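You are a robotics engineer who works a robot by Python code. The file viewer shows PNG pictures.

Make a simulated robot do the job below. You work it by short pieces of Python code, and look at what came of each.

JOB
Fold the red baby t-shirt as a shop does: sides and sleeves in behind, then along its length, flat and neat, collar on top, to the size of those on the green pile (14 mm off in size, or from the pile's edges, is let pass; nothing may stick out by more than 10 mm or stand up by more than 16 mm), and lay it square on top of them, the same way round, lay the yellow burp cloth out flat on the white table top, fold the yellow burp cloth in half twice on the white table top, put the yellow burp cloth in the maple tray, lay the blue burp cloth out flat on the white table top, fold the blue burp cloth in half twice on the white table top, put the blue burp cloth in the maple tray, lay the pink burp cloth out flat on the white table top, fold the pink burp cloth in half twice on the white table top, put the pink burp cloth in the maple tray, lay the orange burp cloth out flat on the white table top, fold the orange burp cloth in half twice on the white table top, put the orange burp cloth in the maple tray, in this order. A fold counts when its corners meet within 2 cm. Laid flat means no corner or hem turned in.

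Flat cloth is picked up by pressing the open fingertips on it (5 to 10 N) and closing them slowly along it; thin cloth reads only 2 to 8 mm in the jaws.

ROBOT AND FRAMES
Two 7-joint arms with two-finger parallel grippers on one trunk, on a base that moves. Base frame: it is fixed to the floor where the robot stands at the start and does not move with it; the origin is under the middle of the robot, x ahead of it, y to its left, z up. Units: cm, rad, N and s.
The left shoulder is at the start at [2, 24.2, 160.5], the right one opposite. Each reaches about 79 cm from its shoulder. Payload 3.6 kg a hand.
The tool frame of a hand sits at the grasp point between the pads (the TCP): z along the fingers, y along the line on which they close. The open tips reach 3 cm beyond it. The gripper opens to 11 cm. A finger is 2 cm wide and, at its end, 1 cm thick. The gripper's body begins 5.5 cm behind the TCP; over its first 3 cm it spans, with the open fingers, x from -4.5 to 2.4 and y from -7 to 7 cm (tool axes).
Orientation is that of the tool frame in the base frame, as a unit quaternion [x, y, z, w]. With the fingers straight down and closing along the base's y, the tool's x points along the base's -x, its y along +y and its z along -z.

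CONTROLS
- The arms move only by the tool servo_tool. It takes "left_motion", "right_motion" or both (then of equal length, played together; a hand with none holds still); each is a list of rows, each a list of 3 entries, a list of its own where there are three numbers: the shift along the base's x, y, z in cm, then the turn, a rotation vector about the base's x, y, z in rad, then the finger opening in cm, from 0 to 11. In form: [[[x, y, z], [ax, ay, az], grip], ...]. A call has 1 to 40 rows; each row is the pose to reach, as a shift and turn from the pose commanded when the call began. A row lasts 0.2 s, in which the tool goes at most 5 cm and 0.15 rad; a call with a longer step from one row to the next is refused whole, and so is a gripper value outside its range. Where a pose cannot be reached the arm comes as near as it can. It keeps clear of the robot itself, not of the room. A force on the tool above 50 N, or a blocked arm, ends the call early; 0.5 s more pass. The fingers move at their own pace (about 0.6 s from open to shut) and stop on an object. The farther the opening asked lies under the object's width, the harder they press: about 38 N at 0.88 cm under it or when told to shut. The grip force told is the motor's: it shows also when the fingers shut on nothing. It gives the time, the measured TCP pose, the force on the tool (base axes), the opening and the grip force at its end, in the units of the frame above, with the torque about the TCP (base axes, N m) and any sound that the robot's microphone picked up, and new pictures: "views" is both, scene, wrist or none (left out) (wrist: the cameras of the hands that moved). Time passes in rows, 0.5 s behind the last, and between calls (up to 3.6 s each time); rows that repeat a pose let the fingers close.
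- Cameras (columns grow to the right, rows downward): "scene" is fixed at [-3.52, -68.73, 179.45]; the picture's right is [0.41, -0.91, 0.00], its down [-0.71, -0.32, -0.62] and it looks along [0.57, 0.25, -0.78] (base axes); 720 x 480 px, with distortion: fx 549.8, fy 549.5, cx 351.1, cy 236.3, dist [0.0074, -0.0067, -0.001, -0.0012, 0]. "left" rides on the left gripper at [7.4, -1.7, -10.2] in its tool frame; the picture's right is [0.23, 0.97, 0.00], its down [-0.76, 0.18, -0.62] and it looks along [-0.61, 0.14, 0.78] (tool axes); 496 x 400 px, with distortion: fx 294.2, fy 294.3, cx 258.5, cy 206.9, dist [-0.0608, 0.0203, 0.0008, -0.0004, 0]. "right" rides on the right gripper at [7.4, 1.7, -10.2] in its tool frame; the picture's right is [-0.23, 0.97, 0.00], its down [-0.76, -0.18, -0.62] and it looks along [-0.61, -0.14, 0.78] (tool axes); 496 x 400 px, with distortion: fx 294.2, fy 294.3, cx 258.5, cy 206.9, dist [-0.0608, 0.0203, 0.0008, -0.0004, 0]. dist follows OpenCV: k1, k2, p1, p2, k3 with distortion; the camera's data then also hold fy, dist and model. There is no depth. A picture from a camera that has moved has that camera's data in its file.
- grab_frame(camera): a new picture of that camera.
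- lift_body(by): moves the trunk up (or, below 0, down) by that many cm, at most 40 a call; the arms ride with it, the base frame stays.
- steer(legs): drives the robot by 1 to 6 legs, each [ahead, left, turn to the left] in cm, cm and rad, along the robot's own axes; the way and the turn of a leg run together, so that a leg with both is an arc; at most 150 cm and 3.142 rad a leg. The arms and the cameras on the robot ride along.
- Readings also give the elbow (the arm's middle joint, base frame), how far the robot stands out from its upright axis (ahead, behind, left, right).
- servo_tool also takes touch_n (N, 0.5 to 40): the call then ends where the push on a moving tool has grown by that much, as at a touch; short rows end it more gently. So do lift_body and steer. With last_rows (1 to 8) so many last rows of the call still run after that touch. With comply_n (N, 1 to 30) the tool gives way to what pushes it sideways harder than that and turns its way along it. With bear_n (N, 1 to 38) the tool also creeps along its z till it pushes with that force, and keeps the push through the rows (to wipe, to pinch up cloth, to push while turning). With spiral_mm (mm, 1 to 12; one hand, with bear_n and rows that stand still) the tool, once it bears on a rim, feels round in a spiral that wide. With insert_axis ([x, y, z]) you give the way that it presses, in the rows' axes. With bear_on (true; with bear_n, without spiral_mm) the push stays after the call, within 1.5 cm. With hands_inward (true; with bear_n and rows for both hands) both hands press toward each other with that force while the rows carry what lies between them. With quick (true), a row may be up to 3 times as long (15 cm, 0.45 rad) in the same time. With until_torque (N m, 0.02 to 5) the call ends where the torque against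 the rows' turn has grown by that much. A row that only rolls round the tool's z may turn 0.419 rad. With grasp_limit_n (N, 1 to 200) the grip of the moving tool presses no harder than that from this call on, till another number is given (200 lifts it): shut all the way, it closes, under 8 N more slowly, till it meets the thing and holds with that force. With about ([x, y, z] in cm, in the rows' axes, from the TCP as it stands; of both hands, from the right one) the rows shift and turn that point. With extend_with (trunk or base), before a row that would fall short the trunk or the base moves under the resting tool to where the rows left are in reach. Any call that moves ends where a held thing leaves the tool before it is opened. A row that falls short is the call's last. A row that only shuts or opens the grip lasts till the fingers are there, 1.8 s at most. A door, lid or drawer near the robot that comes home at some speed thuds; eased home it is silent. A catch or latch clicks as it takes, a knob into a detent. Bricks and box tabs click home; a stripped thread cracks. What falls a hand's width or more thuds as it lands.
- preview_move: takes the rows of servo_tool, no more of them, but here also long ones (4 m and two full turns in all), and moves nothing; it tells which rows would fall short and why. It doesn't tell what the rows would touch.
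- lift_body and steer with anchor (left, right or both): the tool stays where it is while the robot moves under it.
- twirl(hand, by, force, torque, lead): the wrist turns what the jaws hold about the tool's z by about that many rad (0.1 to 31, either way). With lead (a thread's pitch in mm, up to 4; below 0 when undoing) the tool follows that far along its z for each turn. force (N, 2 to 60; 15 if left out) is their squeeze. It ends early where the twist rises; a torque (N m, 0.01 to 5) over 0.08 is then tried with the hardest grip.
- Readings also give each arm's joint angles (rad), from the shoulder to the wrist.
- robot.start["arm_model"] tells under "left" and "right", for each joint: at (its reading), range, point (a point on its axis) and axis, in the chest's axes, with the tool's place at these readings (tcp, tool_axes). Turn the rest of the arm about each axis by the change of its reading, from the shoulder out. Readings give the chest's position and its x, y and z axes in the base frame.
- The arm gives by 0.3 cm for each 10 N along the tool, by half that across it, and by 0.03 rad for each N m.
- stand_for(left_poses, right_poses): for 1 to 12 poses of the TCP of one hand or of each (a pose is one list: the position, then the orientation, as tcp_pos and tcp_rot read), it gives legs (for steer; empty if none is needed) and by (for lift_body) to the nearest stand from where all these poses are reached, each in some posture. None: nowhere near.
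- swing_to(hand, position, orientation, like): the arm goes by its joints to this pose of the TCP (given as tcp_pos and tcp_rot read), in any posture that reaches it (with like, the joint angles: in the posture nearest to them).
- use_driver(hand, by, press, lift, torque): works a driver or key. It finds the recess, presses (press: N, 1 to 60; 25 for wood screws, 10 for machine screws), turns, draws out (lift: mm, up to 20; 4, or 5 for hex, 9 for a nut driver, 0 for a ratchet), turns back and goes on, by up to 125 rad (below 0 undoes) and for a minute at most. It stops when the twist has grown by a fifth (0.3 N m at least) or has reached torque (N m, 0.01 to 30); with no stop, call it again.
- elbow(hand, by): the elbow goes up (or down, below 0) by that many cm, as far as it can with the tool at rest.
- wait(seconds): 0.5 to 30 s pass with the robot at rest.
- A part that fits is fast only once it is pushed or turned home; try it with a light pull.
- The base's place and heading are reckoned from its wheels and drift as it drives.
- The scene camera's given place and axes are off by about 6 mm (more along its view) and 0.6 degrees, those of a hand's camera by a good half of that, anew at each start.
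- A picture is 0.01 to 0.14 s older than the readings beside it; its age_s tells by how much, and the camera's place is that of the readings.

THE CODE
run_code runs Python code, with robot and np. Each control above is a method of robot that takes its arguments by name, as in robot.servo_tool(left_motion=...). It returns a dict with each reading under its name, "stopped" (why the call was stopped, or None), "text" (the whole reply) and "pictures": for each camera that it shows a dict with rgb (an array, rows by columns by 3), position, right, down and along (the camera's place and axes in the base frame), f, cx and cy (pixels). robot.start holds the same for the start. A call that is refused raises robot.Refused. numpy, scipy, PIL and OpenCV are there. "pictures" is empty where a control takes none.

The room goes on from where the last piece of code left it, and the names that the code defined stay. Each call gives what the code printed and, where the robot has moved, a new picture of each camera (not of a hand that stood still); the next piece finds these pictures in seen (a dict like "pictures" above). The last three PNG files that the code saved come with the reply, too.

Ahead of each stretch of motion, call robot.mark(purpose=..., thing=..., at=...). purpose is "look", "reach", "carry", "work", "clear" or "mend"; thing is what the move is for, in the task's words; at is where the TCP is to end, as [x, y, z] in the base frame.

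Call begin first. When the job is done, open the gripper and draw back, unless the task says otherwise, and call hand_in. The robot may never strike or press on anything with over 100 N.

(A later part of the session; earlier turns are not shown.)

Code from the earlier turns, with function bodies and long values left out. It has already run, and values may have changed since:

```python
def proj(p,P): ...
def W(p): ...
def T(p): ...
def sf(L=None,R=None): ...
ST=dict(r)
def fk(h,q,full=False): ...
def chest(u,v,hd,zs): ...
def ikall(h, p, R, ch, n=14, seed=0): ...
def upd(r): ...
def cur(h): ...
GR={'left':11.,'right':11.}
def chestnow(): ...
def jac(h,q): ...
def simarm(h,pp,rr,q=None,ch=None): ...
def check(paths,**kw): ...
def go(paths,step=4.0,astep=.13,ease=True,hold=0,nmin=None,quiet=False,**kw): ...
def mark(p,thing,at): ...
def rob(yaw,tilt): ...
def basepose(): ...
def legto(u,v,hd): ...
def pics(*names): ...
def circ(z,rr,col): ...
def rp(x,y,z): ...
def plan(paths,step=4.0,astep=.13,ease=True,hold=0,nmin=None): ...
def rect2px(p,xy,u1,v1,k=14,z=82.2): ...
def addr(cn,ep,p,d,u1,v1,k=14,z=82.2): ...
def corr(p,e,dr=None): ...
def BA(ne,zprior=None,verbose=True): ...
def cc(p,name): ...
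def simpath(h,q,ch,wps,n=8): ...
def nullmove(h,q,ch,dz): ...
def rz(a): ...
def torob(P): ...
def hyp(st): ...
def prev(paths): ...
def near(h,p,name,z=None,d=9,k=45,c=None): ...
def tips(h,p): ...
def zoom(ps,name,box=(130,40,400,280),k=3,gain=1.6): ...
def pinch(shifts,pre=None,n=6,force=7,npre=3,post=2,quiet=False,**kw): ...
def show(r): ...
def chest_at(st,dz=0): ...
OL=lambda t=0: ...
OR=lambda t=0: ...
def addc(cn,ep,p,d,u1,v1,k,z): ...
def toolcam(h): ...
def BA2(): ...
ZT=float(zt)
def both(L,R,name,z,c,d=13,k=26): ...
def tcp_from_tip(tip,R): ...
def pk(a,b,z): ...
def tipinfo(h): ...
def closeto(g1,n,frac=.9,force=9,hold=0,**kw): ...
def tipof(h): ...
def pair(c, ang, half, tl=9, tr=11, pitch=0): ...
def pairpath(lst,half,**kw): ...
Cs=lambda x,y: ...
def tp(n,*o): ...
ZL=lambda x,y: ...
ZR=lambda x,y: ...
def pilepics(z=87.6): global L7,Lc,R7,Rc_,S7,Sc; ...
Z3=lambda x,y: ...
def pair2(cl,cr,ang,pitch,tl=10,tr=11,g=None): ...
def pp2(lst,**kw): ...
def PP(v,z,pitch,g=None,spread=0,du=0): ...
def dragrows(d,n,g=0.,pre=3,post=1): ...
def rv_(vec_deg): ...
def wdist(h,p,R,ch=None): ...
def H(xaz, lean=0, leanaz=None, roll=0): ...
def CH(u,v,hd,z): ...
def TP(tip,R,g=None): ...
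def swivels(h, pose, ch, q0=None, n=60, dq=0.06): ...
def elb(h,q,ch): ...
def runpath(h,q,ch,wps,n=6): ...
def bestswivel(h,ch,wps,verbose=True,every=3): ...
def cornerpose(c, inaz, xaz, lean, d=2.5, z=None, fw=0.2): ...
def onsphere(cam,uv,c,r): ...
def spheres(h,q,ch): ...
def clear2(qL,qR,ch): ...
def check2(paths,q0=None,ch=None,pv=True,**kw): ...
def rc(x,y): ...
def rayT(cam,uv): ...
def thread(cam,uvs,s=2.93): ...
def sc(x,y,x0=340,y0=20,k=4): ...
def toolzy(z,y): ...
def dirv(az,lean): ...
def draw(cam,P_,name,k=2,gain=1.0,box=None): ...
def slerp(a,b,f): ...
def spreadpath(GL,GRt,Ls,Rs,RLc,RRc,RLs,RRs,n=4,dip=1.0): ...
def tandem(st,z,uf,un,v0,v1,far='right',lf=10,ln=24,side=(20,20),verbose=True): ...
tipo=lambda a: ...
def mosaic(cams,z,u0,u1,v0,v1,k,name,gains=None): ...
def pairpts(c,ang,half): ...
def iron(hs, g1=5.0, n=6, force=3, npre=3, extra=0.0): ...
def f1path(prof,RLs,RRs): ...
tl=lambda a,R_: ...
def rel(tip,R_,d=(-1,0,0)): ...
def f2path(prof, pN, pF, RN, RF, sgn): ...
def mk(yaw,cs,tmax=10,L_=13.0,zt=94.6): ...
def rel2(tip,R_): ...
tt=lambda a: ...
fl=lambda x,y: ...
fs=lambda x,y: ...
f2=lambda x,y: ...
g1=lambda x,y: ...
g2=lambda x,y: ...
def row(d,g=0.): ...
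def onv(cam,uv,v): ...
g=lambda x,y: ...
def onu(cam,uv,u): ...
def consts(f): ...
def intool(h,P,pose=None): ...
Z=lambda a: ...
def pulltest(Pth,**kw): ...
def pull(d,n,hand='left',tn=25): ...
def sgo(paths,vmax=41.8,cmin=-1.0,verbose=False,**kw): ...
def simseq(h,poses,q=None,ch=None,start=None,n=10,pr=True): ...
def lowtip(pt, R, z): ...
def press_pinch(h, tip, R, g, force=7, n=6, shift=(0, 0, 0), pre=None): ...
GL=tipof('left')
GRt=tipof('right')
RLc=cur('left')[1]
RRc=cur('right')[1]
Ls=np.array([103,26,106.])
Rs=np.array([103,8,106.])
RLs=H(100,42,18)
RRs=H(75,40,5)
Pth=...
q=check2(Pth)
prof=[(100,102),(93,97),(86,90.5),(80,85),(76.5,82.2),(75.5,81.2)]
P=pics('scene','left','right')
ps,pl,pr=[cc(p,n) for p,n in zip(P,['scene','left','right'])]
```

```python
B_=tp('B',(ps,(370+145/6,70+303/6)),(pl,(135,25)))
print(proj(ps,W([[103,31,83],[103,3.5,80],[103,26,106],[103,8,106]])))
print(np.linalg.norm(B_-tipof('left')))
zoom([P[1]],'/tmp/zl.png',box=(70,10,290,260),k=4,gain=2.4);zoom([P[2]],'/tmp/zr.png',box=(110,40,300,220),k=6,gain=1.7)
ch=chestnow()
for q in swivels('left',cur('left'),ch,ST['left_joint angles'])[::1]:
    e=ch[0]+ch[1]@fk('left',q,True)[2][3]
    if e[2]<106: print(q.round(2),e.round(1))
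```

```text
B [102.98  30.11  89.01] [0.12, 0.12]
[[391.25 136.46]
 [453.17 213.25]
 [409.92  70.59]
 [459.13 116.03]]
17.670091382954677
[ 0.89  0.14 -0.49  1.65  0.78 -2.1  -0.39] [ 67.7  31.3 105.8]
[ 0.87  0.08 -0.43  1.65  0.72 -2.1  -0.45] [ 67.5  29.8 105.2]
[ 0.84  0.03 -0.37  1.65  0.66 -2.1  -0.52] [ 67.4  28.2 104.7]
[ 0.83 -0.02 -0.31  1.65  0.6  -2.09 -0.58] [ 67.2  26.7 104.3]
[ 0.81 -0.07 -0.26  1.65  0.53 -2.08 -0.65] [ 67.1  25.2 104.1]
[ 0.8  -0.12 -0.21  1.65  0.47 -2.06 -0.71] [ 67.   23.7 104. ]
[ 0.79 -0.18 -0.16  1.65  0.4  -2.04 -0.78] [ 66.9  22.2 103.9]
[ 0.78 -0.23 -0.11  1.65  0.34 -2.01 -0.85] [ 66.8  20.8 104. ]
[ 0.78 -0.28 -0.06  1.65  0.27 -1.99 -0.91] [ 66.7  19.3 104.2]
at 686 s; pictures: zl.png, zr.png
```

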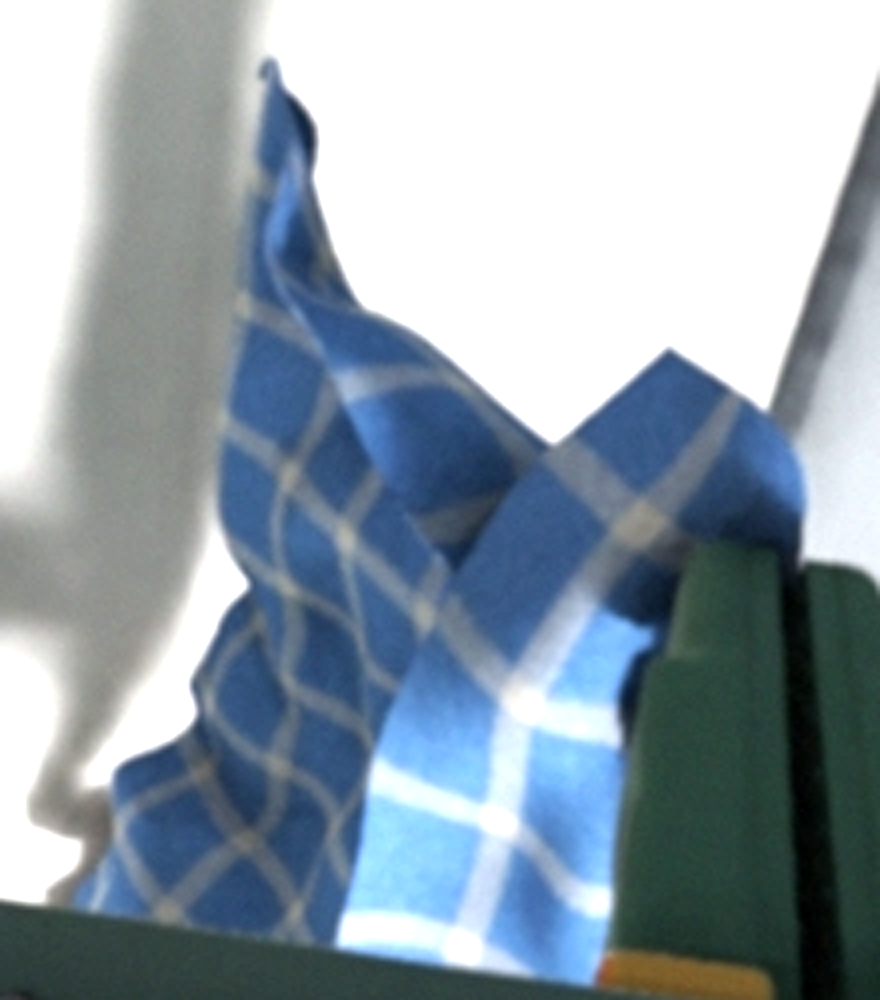

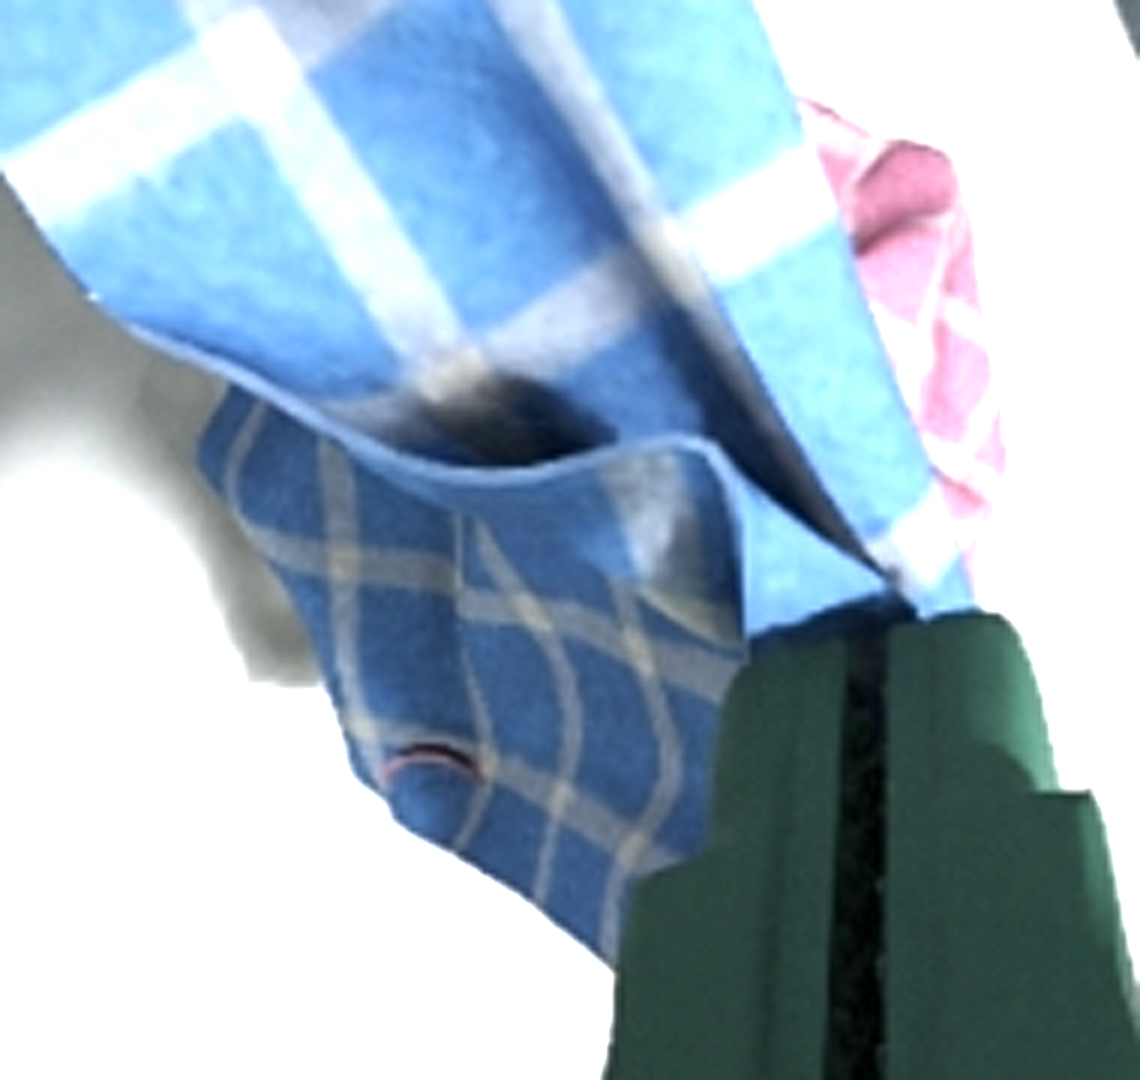

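```python
prof=[(101.5,101),(95,96.5),(88.5,91),(83,86.8),(79.3,85),(78.3,83.2),(78.2,81.3)]
def laypath(prof,vL,vR,RL0,RL1,RR0,RR1,dv=0):
    n=len(prof);return {'left':[TP([u_,vL+dv*min(1,(i+1)/4),z_],slerp(RL0,RL1,min(1,(i+1)/(n-1))),0) for i,(u_,z_) in enumerate(prof)],
            'right':[TP([u_,vR+dv*min(1,(i+1)/4),z_],slerp(RR0,RR1,min(1,(i+1)/(n-1))),0) for i,(u_,z_) in enumerate(prof)]}
Pth=laypath(prof,26.2,7.8,RLs,H(100,20,25),RRs,H(82,18,0),dv=1)
check2(Pth)
qs=[q for q in swivels('left',cur('left'),ch,ST['left_joint angles']) if abs(q[1]+.1)<.03 and q[0]<1]
check2(Pth,q0={'left':qs[0]},pv=False);
```

```text
11 rows: every row is in reach
  left q_end [ 0.07  0.34 -0.43  2.06  0.73 -2.01 -0.38] elb [44.9 34.1 95.8] | arm max v 40.1, elbow min z 95.6, q2min 0.10 q4min 1.65 q6 -2.16..-2.01 err 0.0
  right q_end [ 1.09  0.09 -1.78  1.7   1.25 -1.85 -2.07] elb [ 77.8 -18.8 108.1] | arm max v 19.1, elbow min z 108.1, q2min 0.09 q4min 1.51 q6 -1.95..-1.77 err 0.0
  clearance 1.9 (12, 24) row 0
  left q_end [-0.01  0.12 -0.25  2.06  0.57 -2.01 -0.64] elb [43.6 27.3 94.4] | arm max v 35.4, elbow min z 94.3, q2min -0.06 q4min 1.65 q6 -2.13..-2.01 err 0.0
  right q_end [ 1.09  0.09 -1.78  1.7   1.25 -1.85 -2.07] elb [ 77.8 -18.8 108.1] | arm max v 19.1, elbow min z 108.1, q2min 0.09 q4min 1.51 q6 -1.95..-1.77 err 0.0
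  clearance 1.9 (12, 24) row 0
at 686 s; pictures: scene
```

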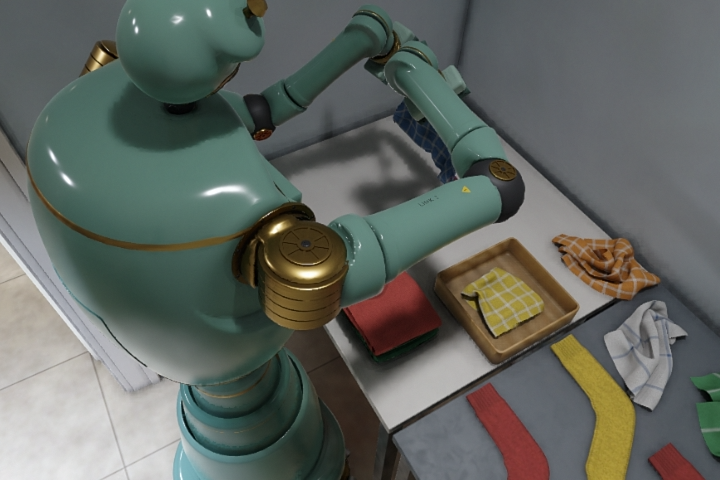

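```python
Pth=laypath(prof,26.2,7.8,RLs,H(100,20,25),RRs,H(82,18,0),dv=.5)
mark('work','blue burp cloth',Pth['right'][-1][0])
r=sgo(Pth,step=[3,3.2,3.2,3,2.5,1.6,1.4])
P=pics('scene','left','right');ps,pl,pr=[cc(p,n) for p,n in zip(P,['scene','left','right'])]
mosaic([ps,pl,pr],ZT+.4,66,116,-6,40,11,'/tmp/m.png',gains=[1.3,1.6,1.3])
```

```text
t=689.2 stopped: None
  > stops so far: 3, the hardest at 51 N
  left [77.17 26.32 84.  ] z [ 0.31  0.14 -0.94] F [ 0.06 -0.58  0.  ] op 0.22 38.3 elb [44.92 33.65 95.45] q [ 0.07  0.33 -0.43  2.06  0.72 -2.02 -0.39]
  right [77.24  8.2  84.14] z [ 0.31 -0.   -0.95] F [-0.2 -0.4 -0.2] op 0.18 38.2 elb [ 78.25 -19.19 108.53] q [ 1.1   0.1  -1.79  1.72  1.26 -1.84 -2.06]
at 689 s; pictures: scene, right, left, m.png
```

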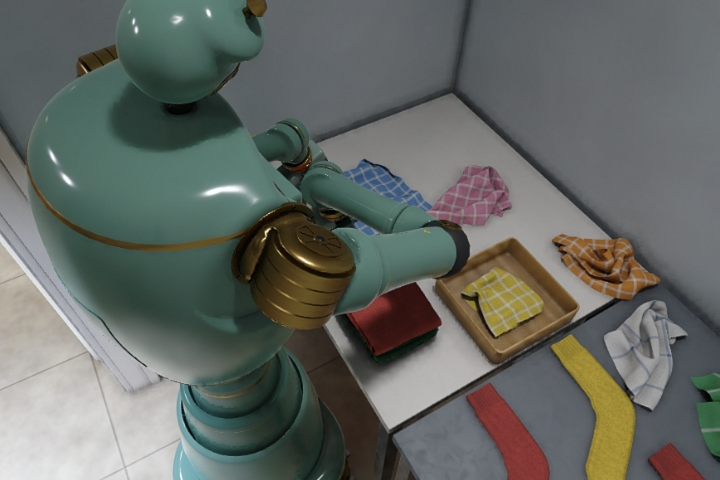

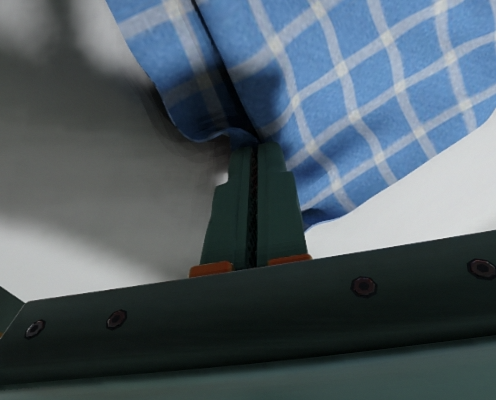

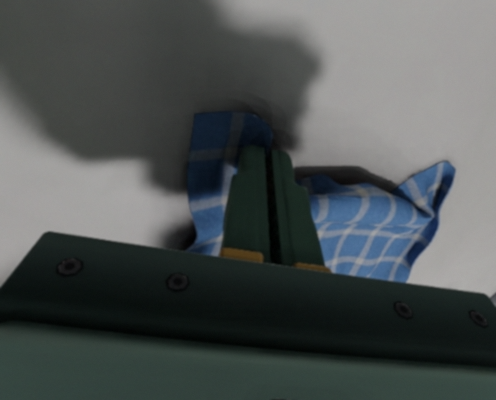

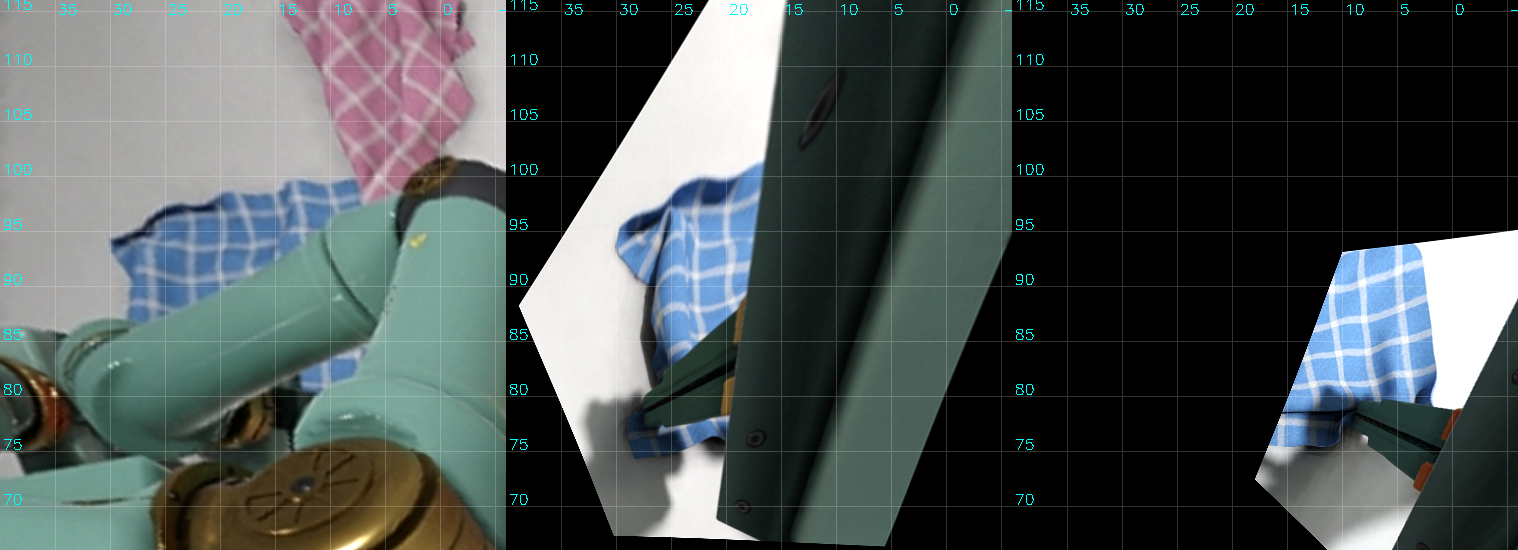

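```python
tl_,tr_=tipof('left'),tipof('right');RL0=cur('left')[1];RR0=cur('right')[1]
RLv=H(25,25,10);RRv=H(5,25,10)
Pth={'left':[TP(tl_+[0,0,.3],RL0,2.4),TP(tl_+[0,0,4],RL0,2.8),TP([86,25,93],slerp(RL0,RLv,.6),3.2),TP([94,23,99],RLv,3.2)],
     'right':[TP(tr_+[0,0,.3],RR0,2.4),TP(tr_+[0,0,4],RR0,2.8),TP([86,5,93],slerp(RR0,RRv,.6),3.2),TP([94,3,99],RRv,3.2)]}
check2(Pth)
mark('clear','blue burp cloth',Pth['right'][-1][0])
r=sgo(Pth)
P=pics('scene','left','right');ps,pl,pr=[cc(p,n) for p,n in zip(P,['scene','left','right'])]
mosaic([ps,pl,pr],ZT+.4,68,108,-4,36,15,'/tmp/m.png',gains=[1.3,1.6,1.3]);zoom(P[1:],'/tmp/z.png',box=(0,0,496,300),k=2,gain=1.4)
```

```text
15 rows: every row is in reach
  left q_end [ 0.77  0.26 -0.58  1.83  1.29 -2.42 -1.3 ] elb [ 64.2  34.4 103.4] | arm max v 40.7, elbow min z 95.2, q2min 0.26 q4min 1.83 q6 -2.47..-2.02 err 0.0
  right q_end [ 1.35  0.38 -1.41  1.82  1.5  -1.94 -1.06] elb [ 82.  -27.3 116.7] | arm max v 18.5, elbow min z 108.4, q2min 0.10 q4min 1.72 q6 -1.99..-1.84 err 0.0
  clearance 2.2 (12, 24) row 2
t=693.3 stopped: None
  > stops so far: 3, the hardest at 51 N
  left [ 92.7   22.75 101.85] z [ 0.42  0.08 -0.9 ] F [0.38 0.16 0.  ] op 3.14 0.1 elb [ 64.    34.69 103.6 ] q [ 0.78  0.27 -0.59  1.84  1.3  -2.42 -1.29]
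  right [ 93.05   2.82 101.63] z [ 0.41  0.07 -0.91] F [-1.    0.51  0.2 ] op 3.11 0.1 elb [ 82.14 -27.07 116.9 ] q [ 1.35  0.38 -1.42  1.81  1.5  -1.93 -1.06]
at 693 s; pictures: scene, right, left, m.png, z.png
```

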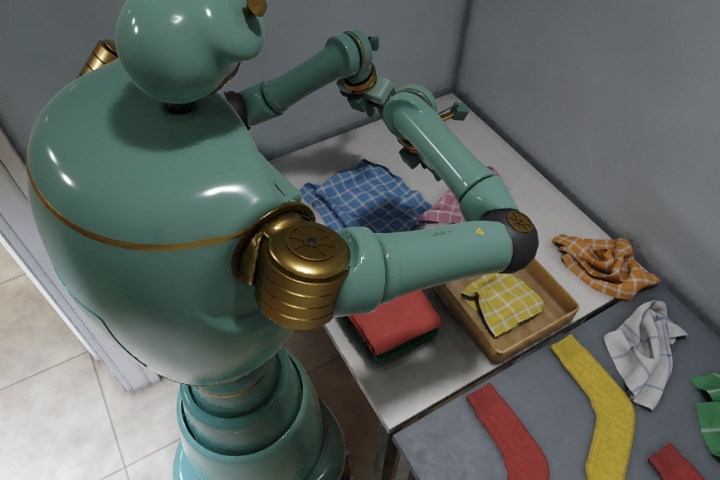

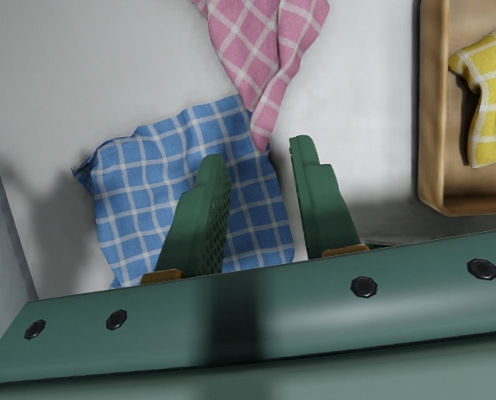

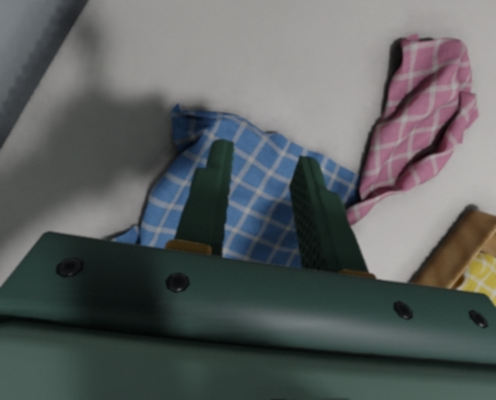

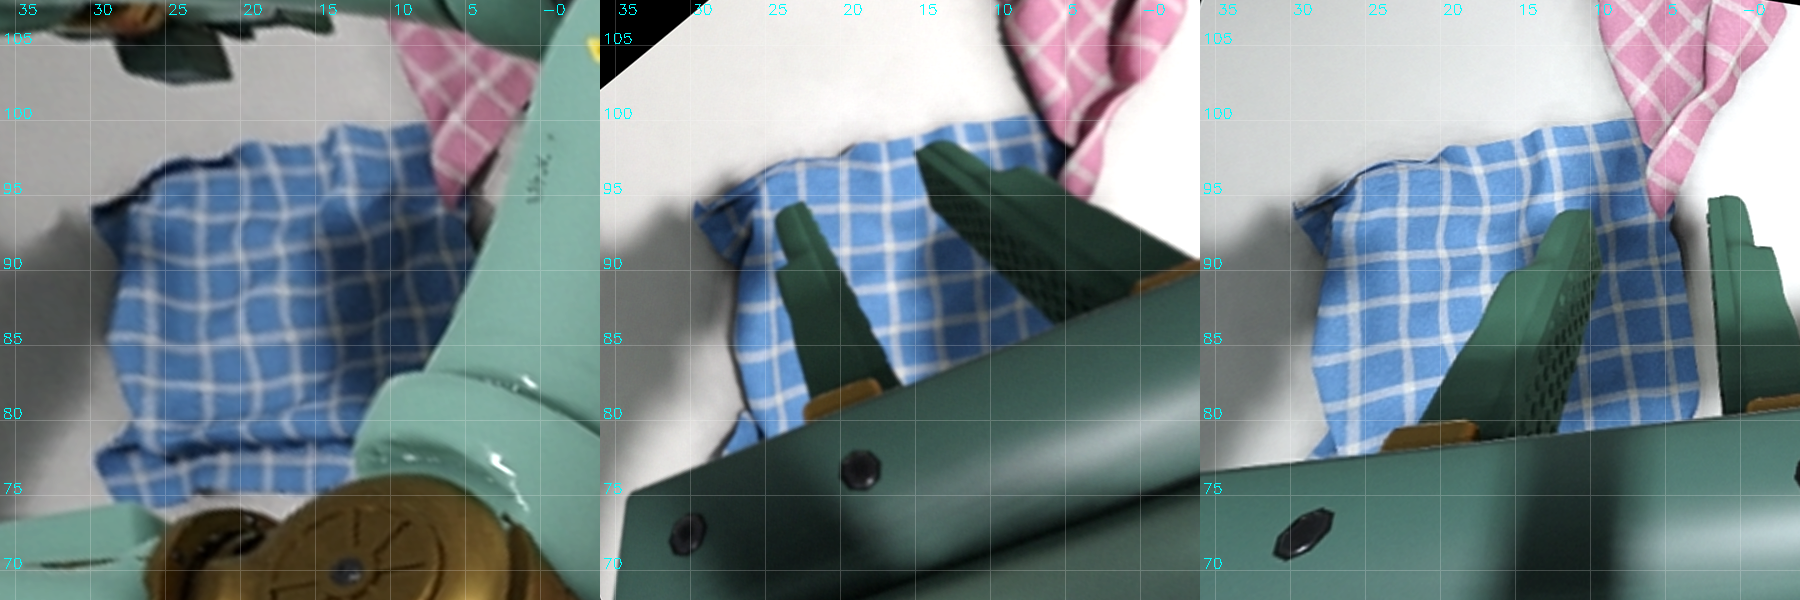

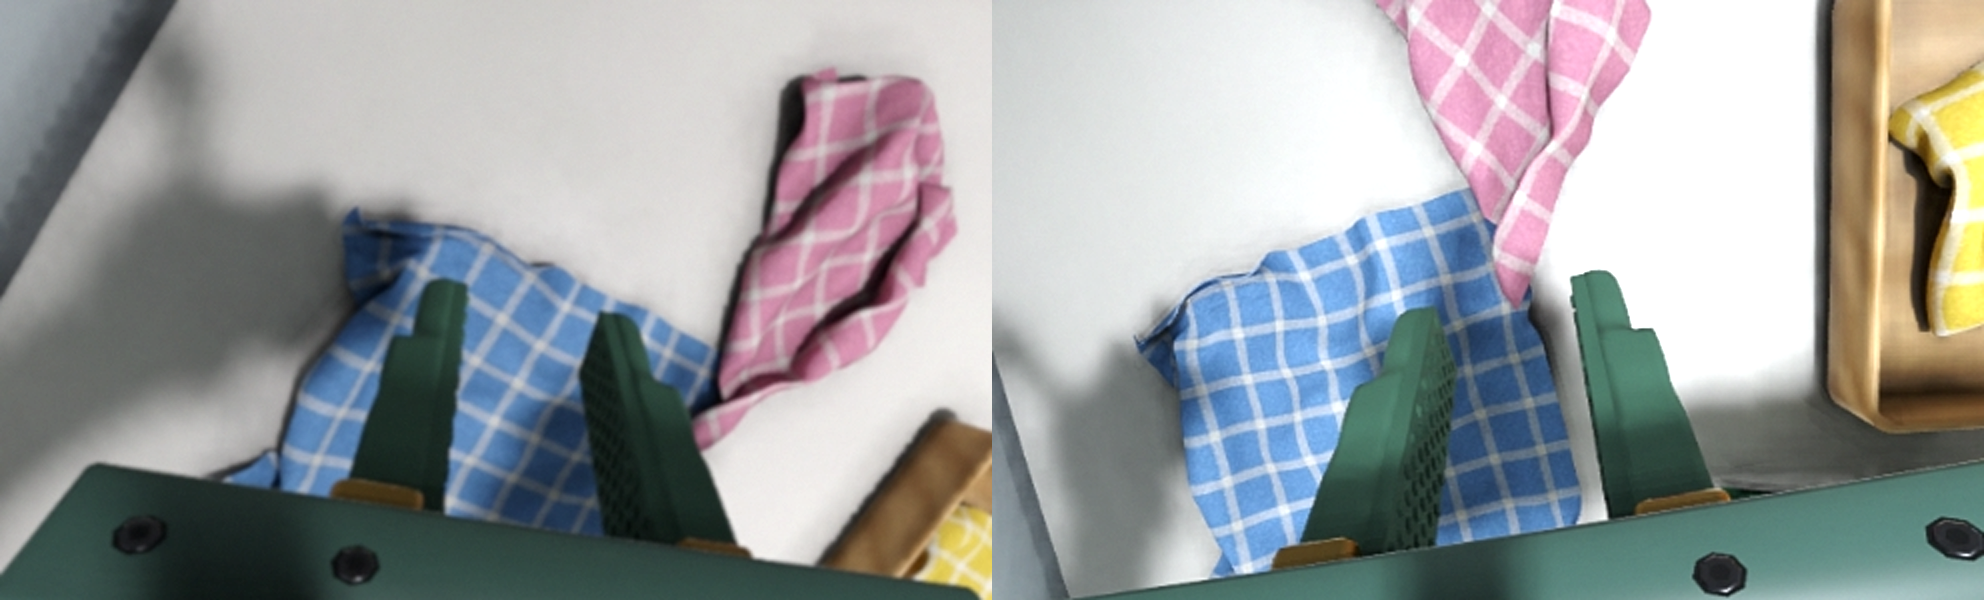

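```python
mosaic([ps,pl,pr],ZT+.8,86,102,18,34,38,'/tmp/m.png',gains=[1.5,1.9,1.5])
zoom([P[1]],'/tmp/zl.png',box=(150,85,290,190),k=8,gain=1.9);zoom([P[2]],'/tmp/zr.png',box=(60,110,170,210),k=9,gain=1.5)
```

```text
at 693 s; pictures: m.png, zl.png, zr.png
```

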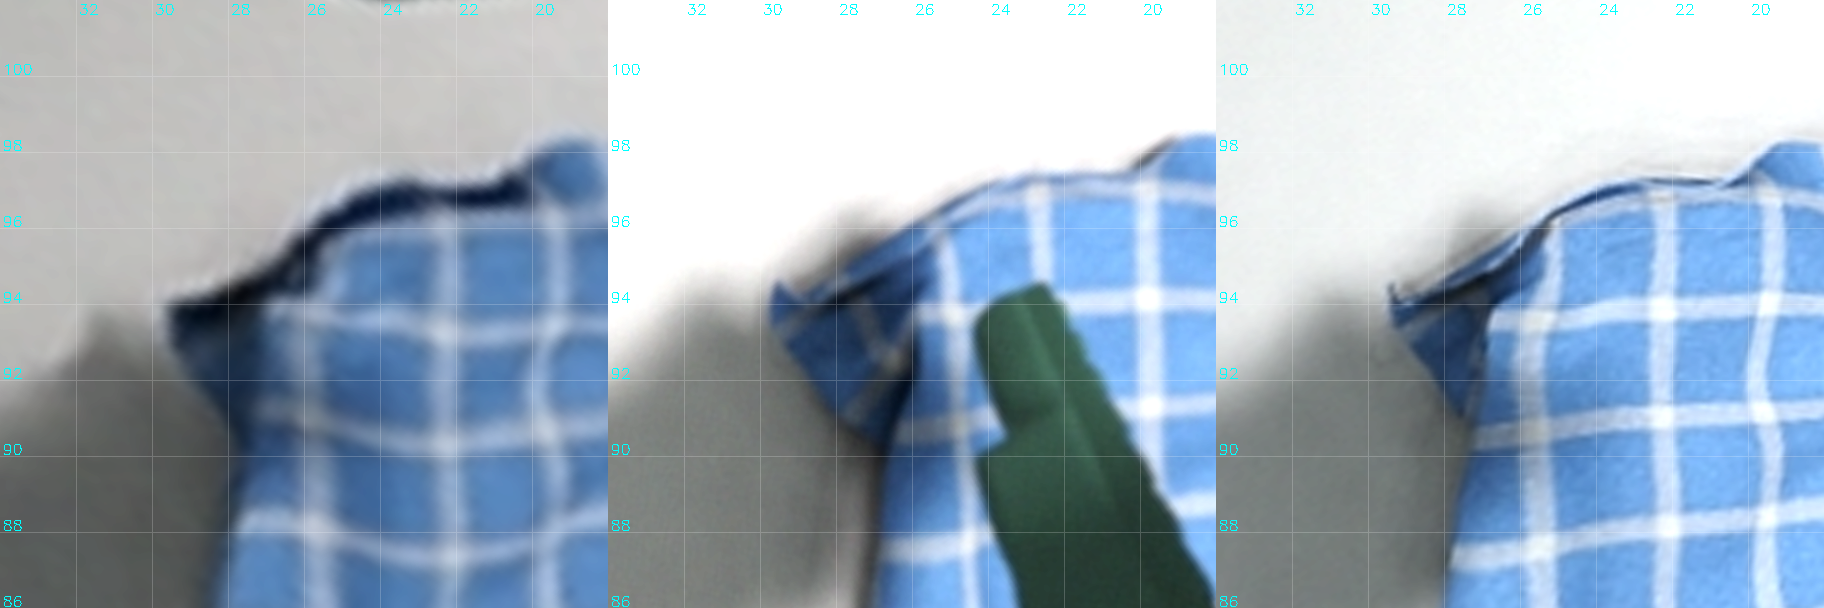

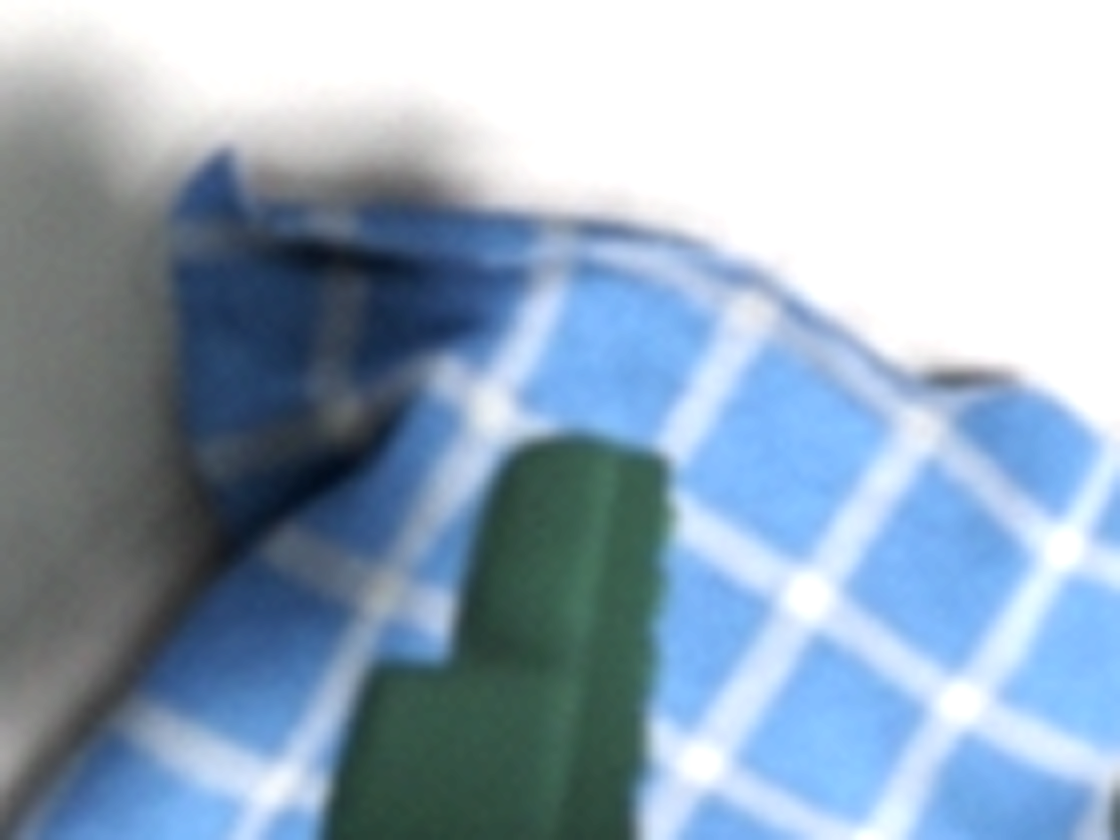

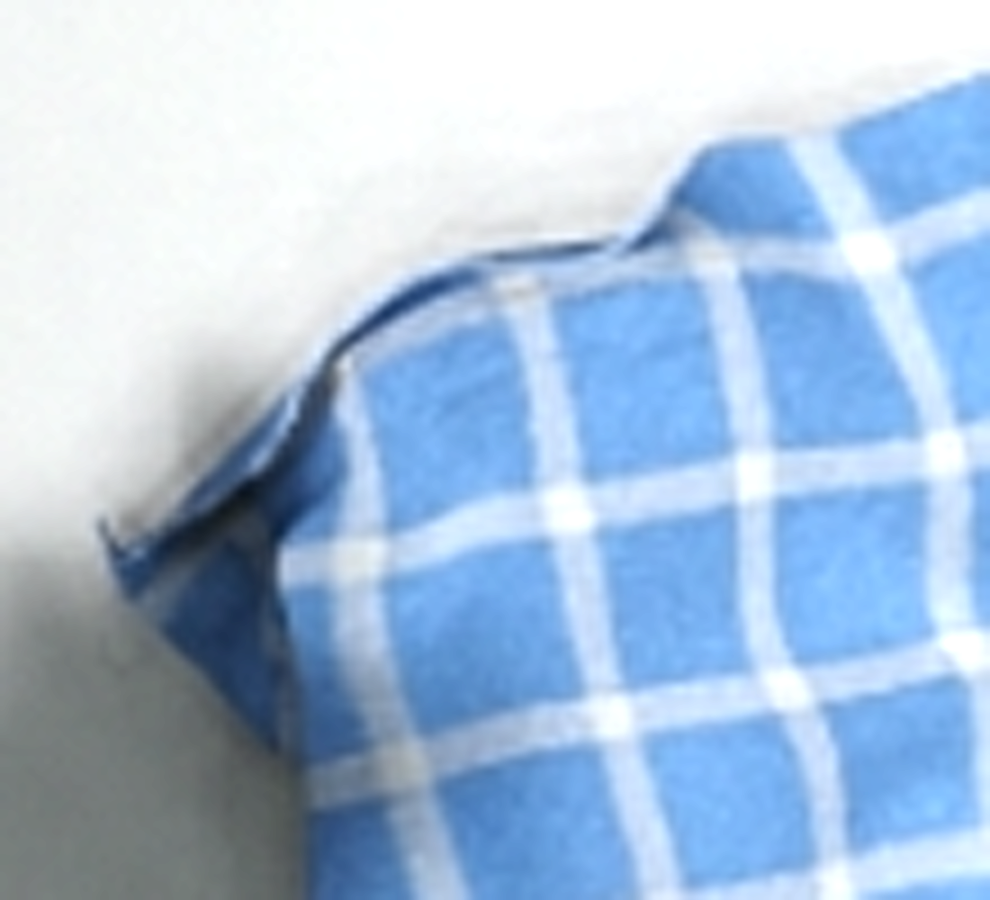

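```python
RB=H(55,15);RXv=H(20,10,20)
Pth={'left':[TP([93,26,93],slerp(RLv,RB,.5),1.5),TP([92.6,28,86],RB,0)],
     'right':[TP([88,3,95],slerp(RRv,RXv,.5),1.5),TP([82,3,90],RXv,0)]}
check2(Pth)
mark('reach','blue burp cloth',Pth['left'][-1][0])
r=sgo(Pth)
P=pics('scene','left','right');ps,pl,pr=[cc(p,n) for p,n in zip(P,['scene','left','right'])]
mosaic([ps,pr],ZT+.5,68,92,-4,20,32,'/tmp/m.png',gains=[1.3,1.5]);zoom(P[1:],'/tmp/z.png',box=(0,0,496,300),k=2,gain=1.6)
```

```text
7 rows: every row is in reach
  left q_end [ 0.7   0.23 -0.6   1.46  1.06 -2.24 -1.04] elb [ 62.7  33.2 101.8] | arm max v 40.7, elbow min z 101.8, q2min 0.23 q4min 1.46 q6 -2.42..-2.24 err 0.0
  right q_end [ 1.19  0.37 -1.54  1.94  1.55 -1.91 -1.16] elb [ 80.2 -27.2 112.1] | arm max v 9.8, elbow min z 112.1, q2min 0.37 q4min 1.83 q6 -1.94..-1.91 err 0.0
  clearance 4.8 (19, 14) row 0
t=695.2 stopped: None
  > stops so far: 3, the hardest at 51 N
  left [92.2  27.48 88.55] z [ 0.15  0.21 -0.97] F [-0.35 -0.88 -0.8 ] op 0.0 27.8 elb [ 62.81  33.42 101.73] q [ 0.7   0.23 -0.6   1.46  1.06 -2.23 -1.04]
  right [81.46  2.58 93.09] z [ 0.17  0.07 -0.98] F [-0.36 -0.02  0.8 ] op 0.0 29.3 elb [ 80.06 -27.5  112.2 ] q [ 1.19  0.38 -1.53  1.96  1.55 -1.91 -1.15]
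at 695 s; pictures: scene, right, left, m.png, z.png
```

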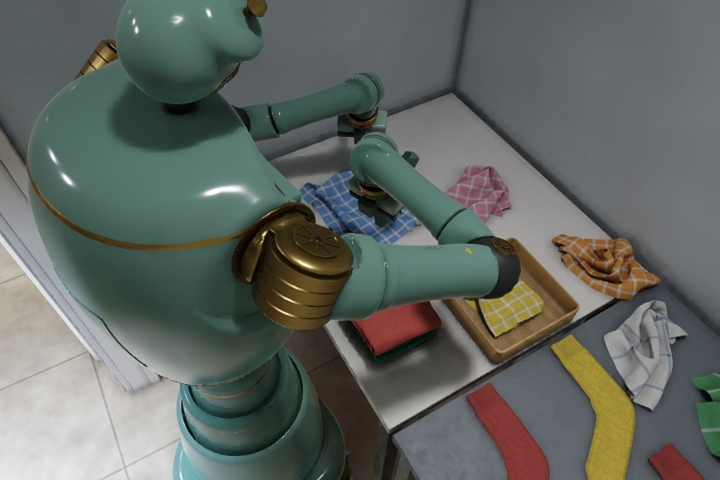

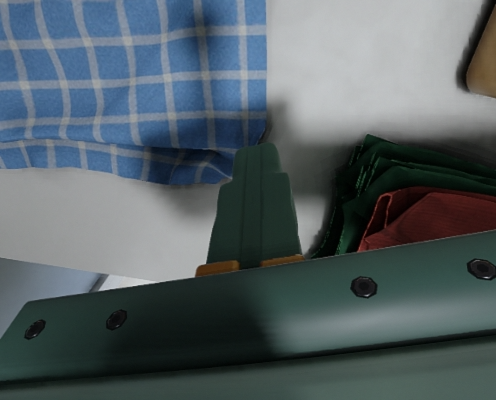

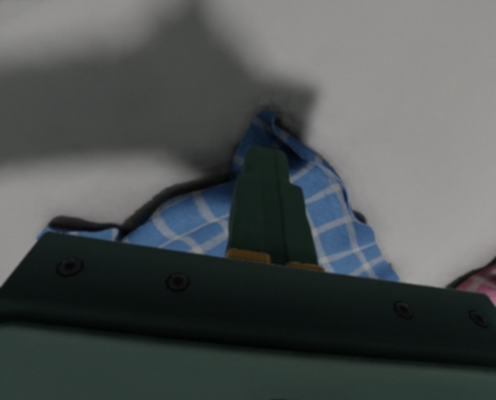

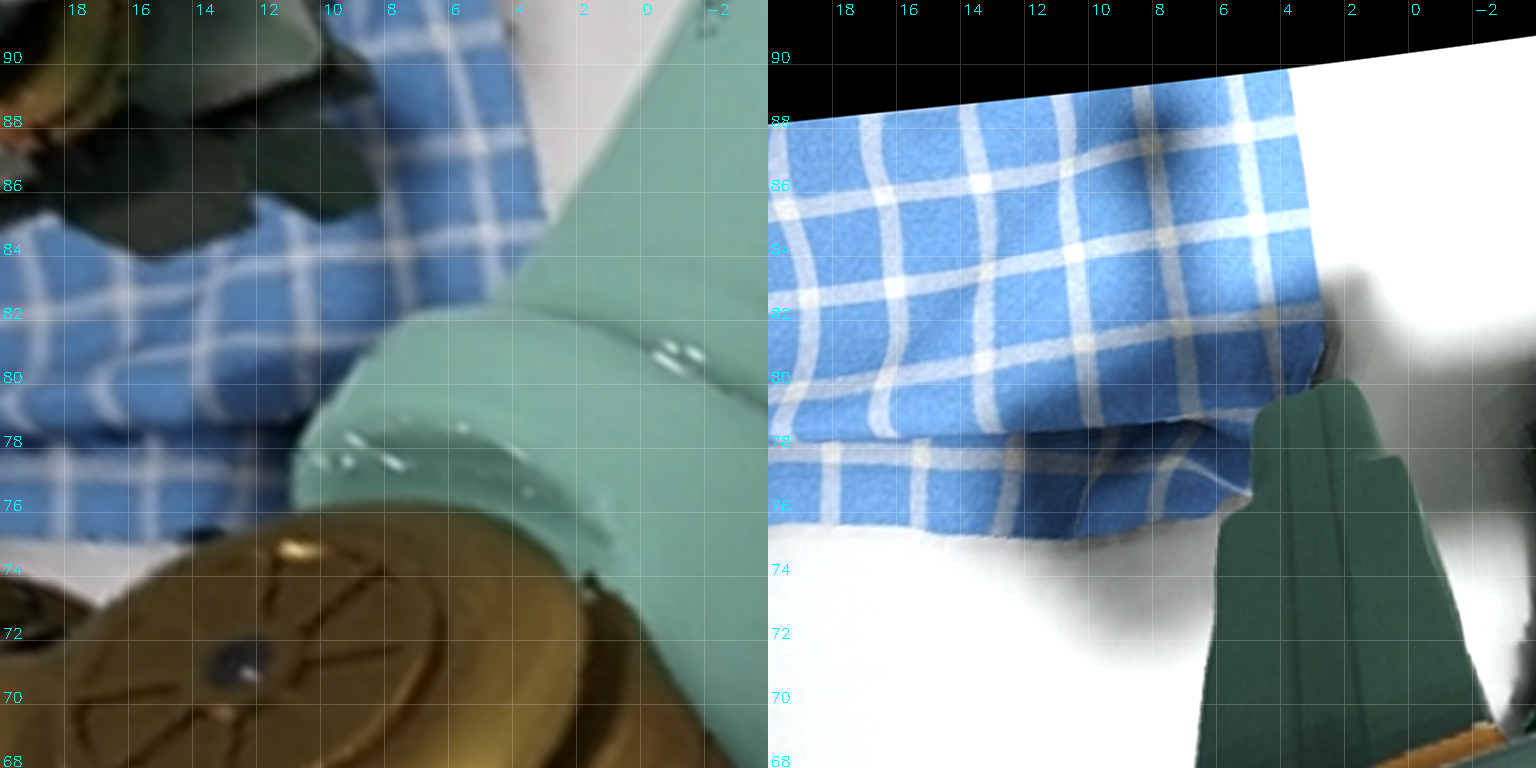

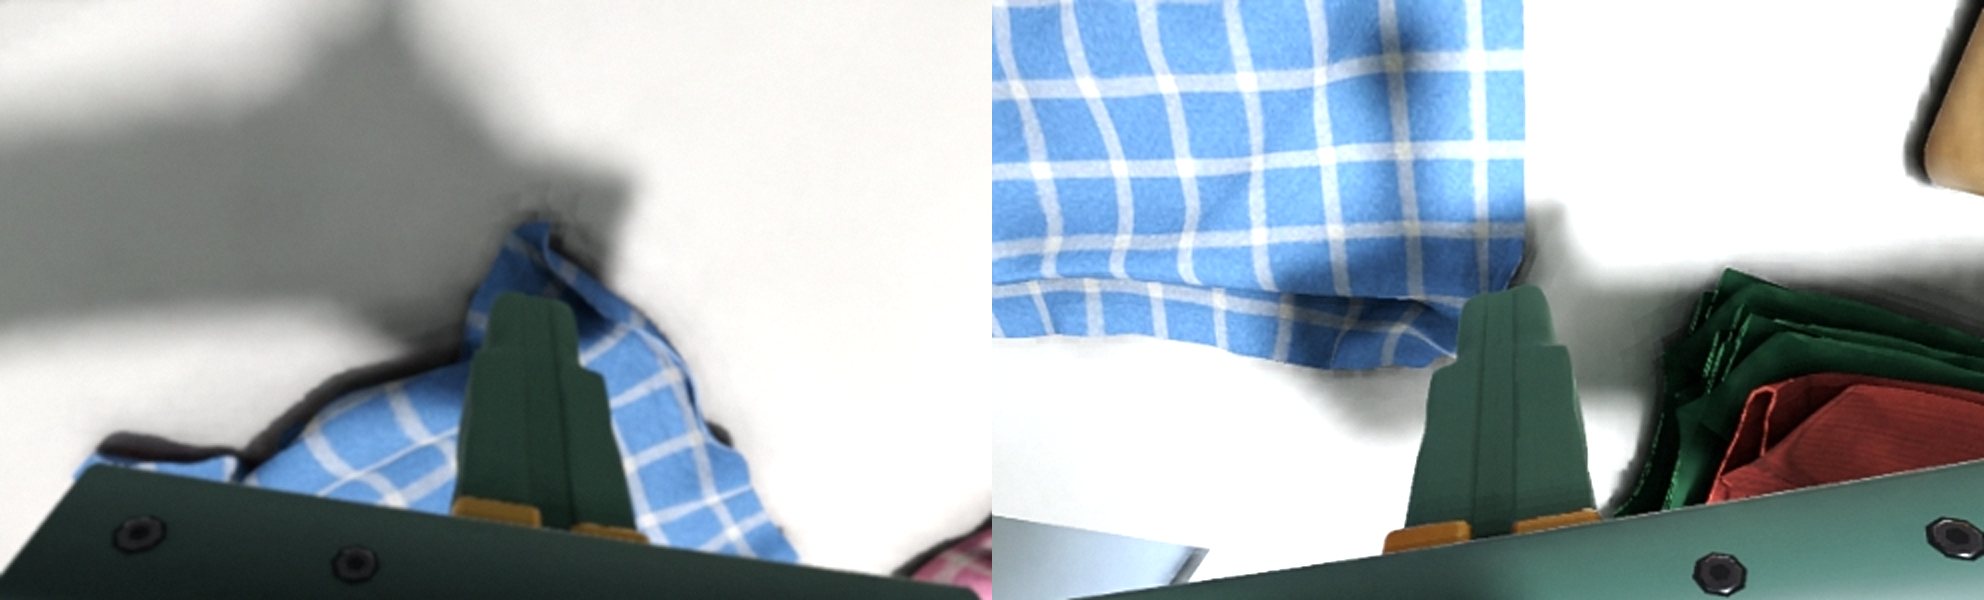

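```python
RP=H(-15,6,0)
tB=lowtip([92.5,28.0],RB,ZT+.45)
Pth={'left':[TP(tB+[0,0,2.5],RB,0),TP(tB+[0,0,.15],RB,0)],'right':[TP([82,7,84.5],RP,0),TP([82,8.5,ZT+.35],RP,0)]}
mark('work','blue burp cloth',Pth['left'][-1][0])
r=sgo(Pth,quiet=True)
def strokes(moves,force=4,npre=3,post=1,g=0.):
    # moves: hand -> list of cumulative shifts (table frame); both played together under a steady press
    n=max(len(v) for v in moves.values());rows={}
    for h,v in moves.items():
        v=list(v) or [[0,0,0]];v=v+[v[-1]]*(n-len(v));rows[h+'_motion']=[row([0,0,0],GR[h])]*npre+[row(d,GR[h]) for d in v]+[row(v[-1],GR[h])]*post
    r=upd(robot.servo_tool(**rows,bear_n=force,views='none'));show(r);return r
def line(pts,step=1.0):
    pts=np.array([[0,0,0]]+[list(p)+[0]*(3-len(p)) for p in pts],float);s=np.r_[0,np.cumsum(np.linalg.norm(np.diff(pts,axis=0),axis=1))]
    n=max(2,int(np.ceil(s[-1]/step)));t=np.linspace(0,s[-1],n+1)[1:];return [[np.interp(x,s,pts[:,k]) for k in range(3)] for x in t]
r=strokes({'left':line([[3.3,.9],[4.6,2.2]],.8),'right':[]},force=4)
P=pics('scene','left','right');ps,pl,pr=[cc(p,n) for p,n in zip(P,['scene','left','right'])]
zoom(P[1:],'/tmp/z.png',box=(0,0,496,300),k=2,gain=1.6);mosaic([ps,pl],ZT+.5,82,106,14,38,26,'/tmp/m.png',gains=[1.3,1.7])
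```

```text
t=699.8 stopped: None
  > stops so far: 3, the hardest at 51 N
  left [97.63 30.54 83.07] z [ 0.15  0.21 -0.97] F [-0.22  0.46 -0.1 ] op 0.0 28.0 elb [ 66.51  32.53 104.98] q [ 0.86  0.2  -0.7   0.97  0.88 -1.74 -1.37]
  right [81.72  8.59 83.26] z [ 0.1  -0.   -0.99] F [ 0.5 -0.5  3.6] op 0.0 29.5 elb [ 77.33 -19.65 107.09] q [ 1.03  0.11 -1.56  1.48  1.39 -1.76 -0.76]
at 700 s; pictures: scene, right, left, z.png, m.png
```

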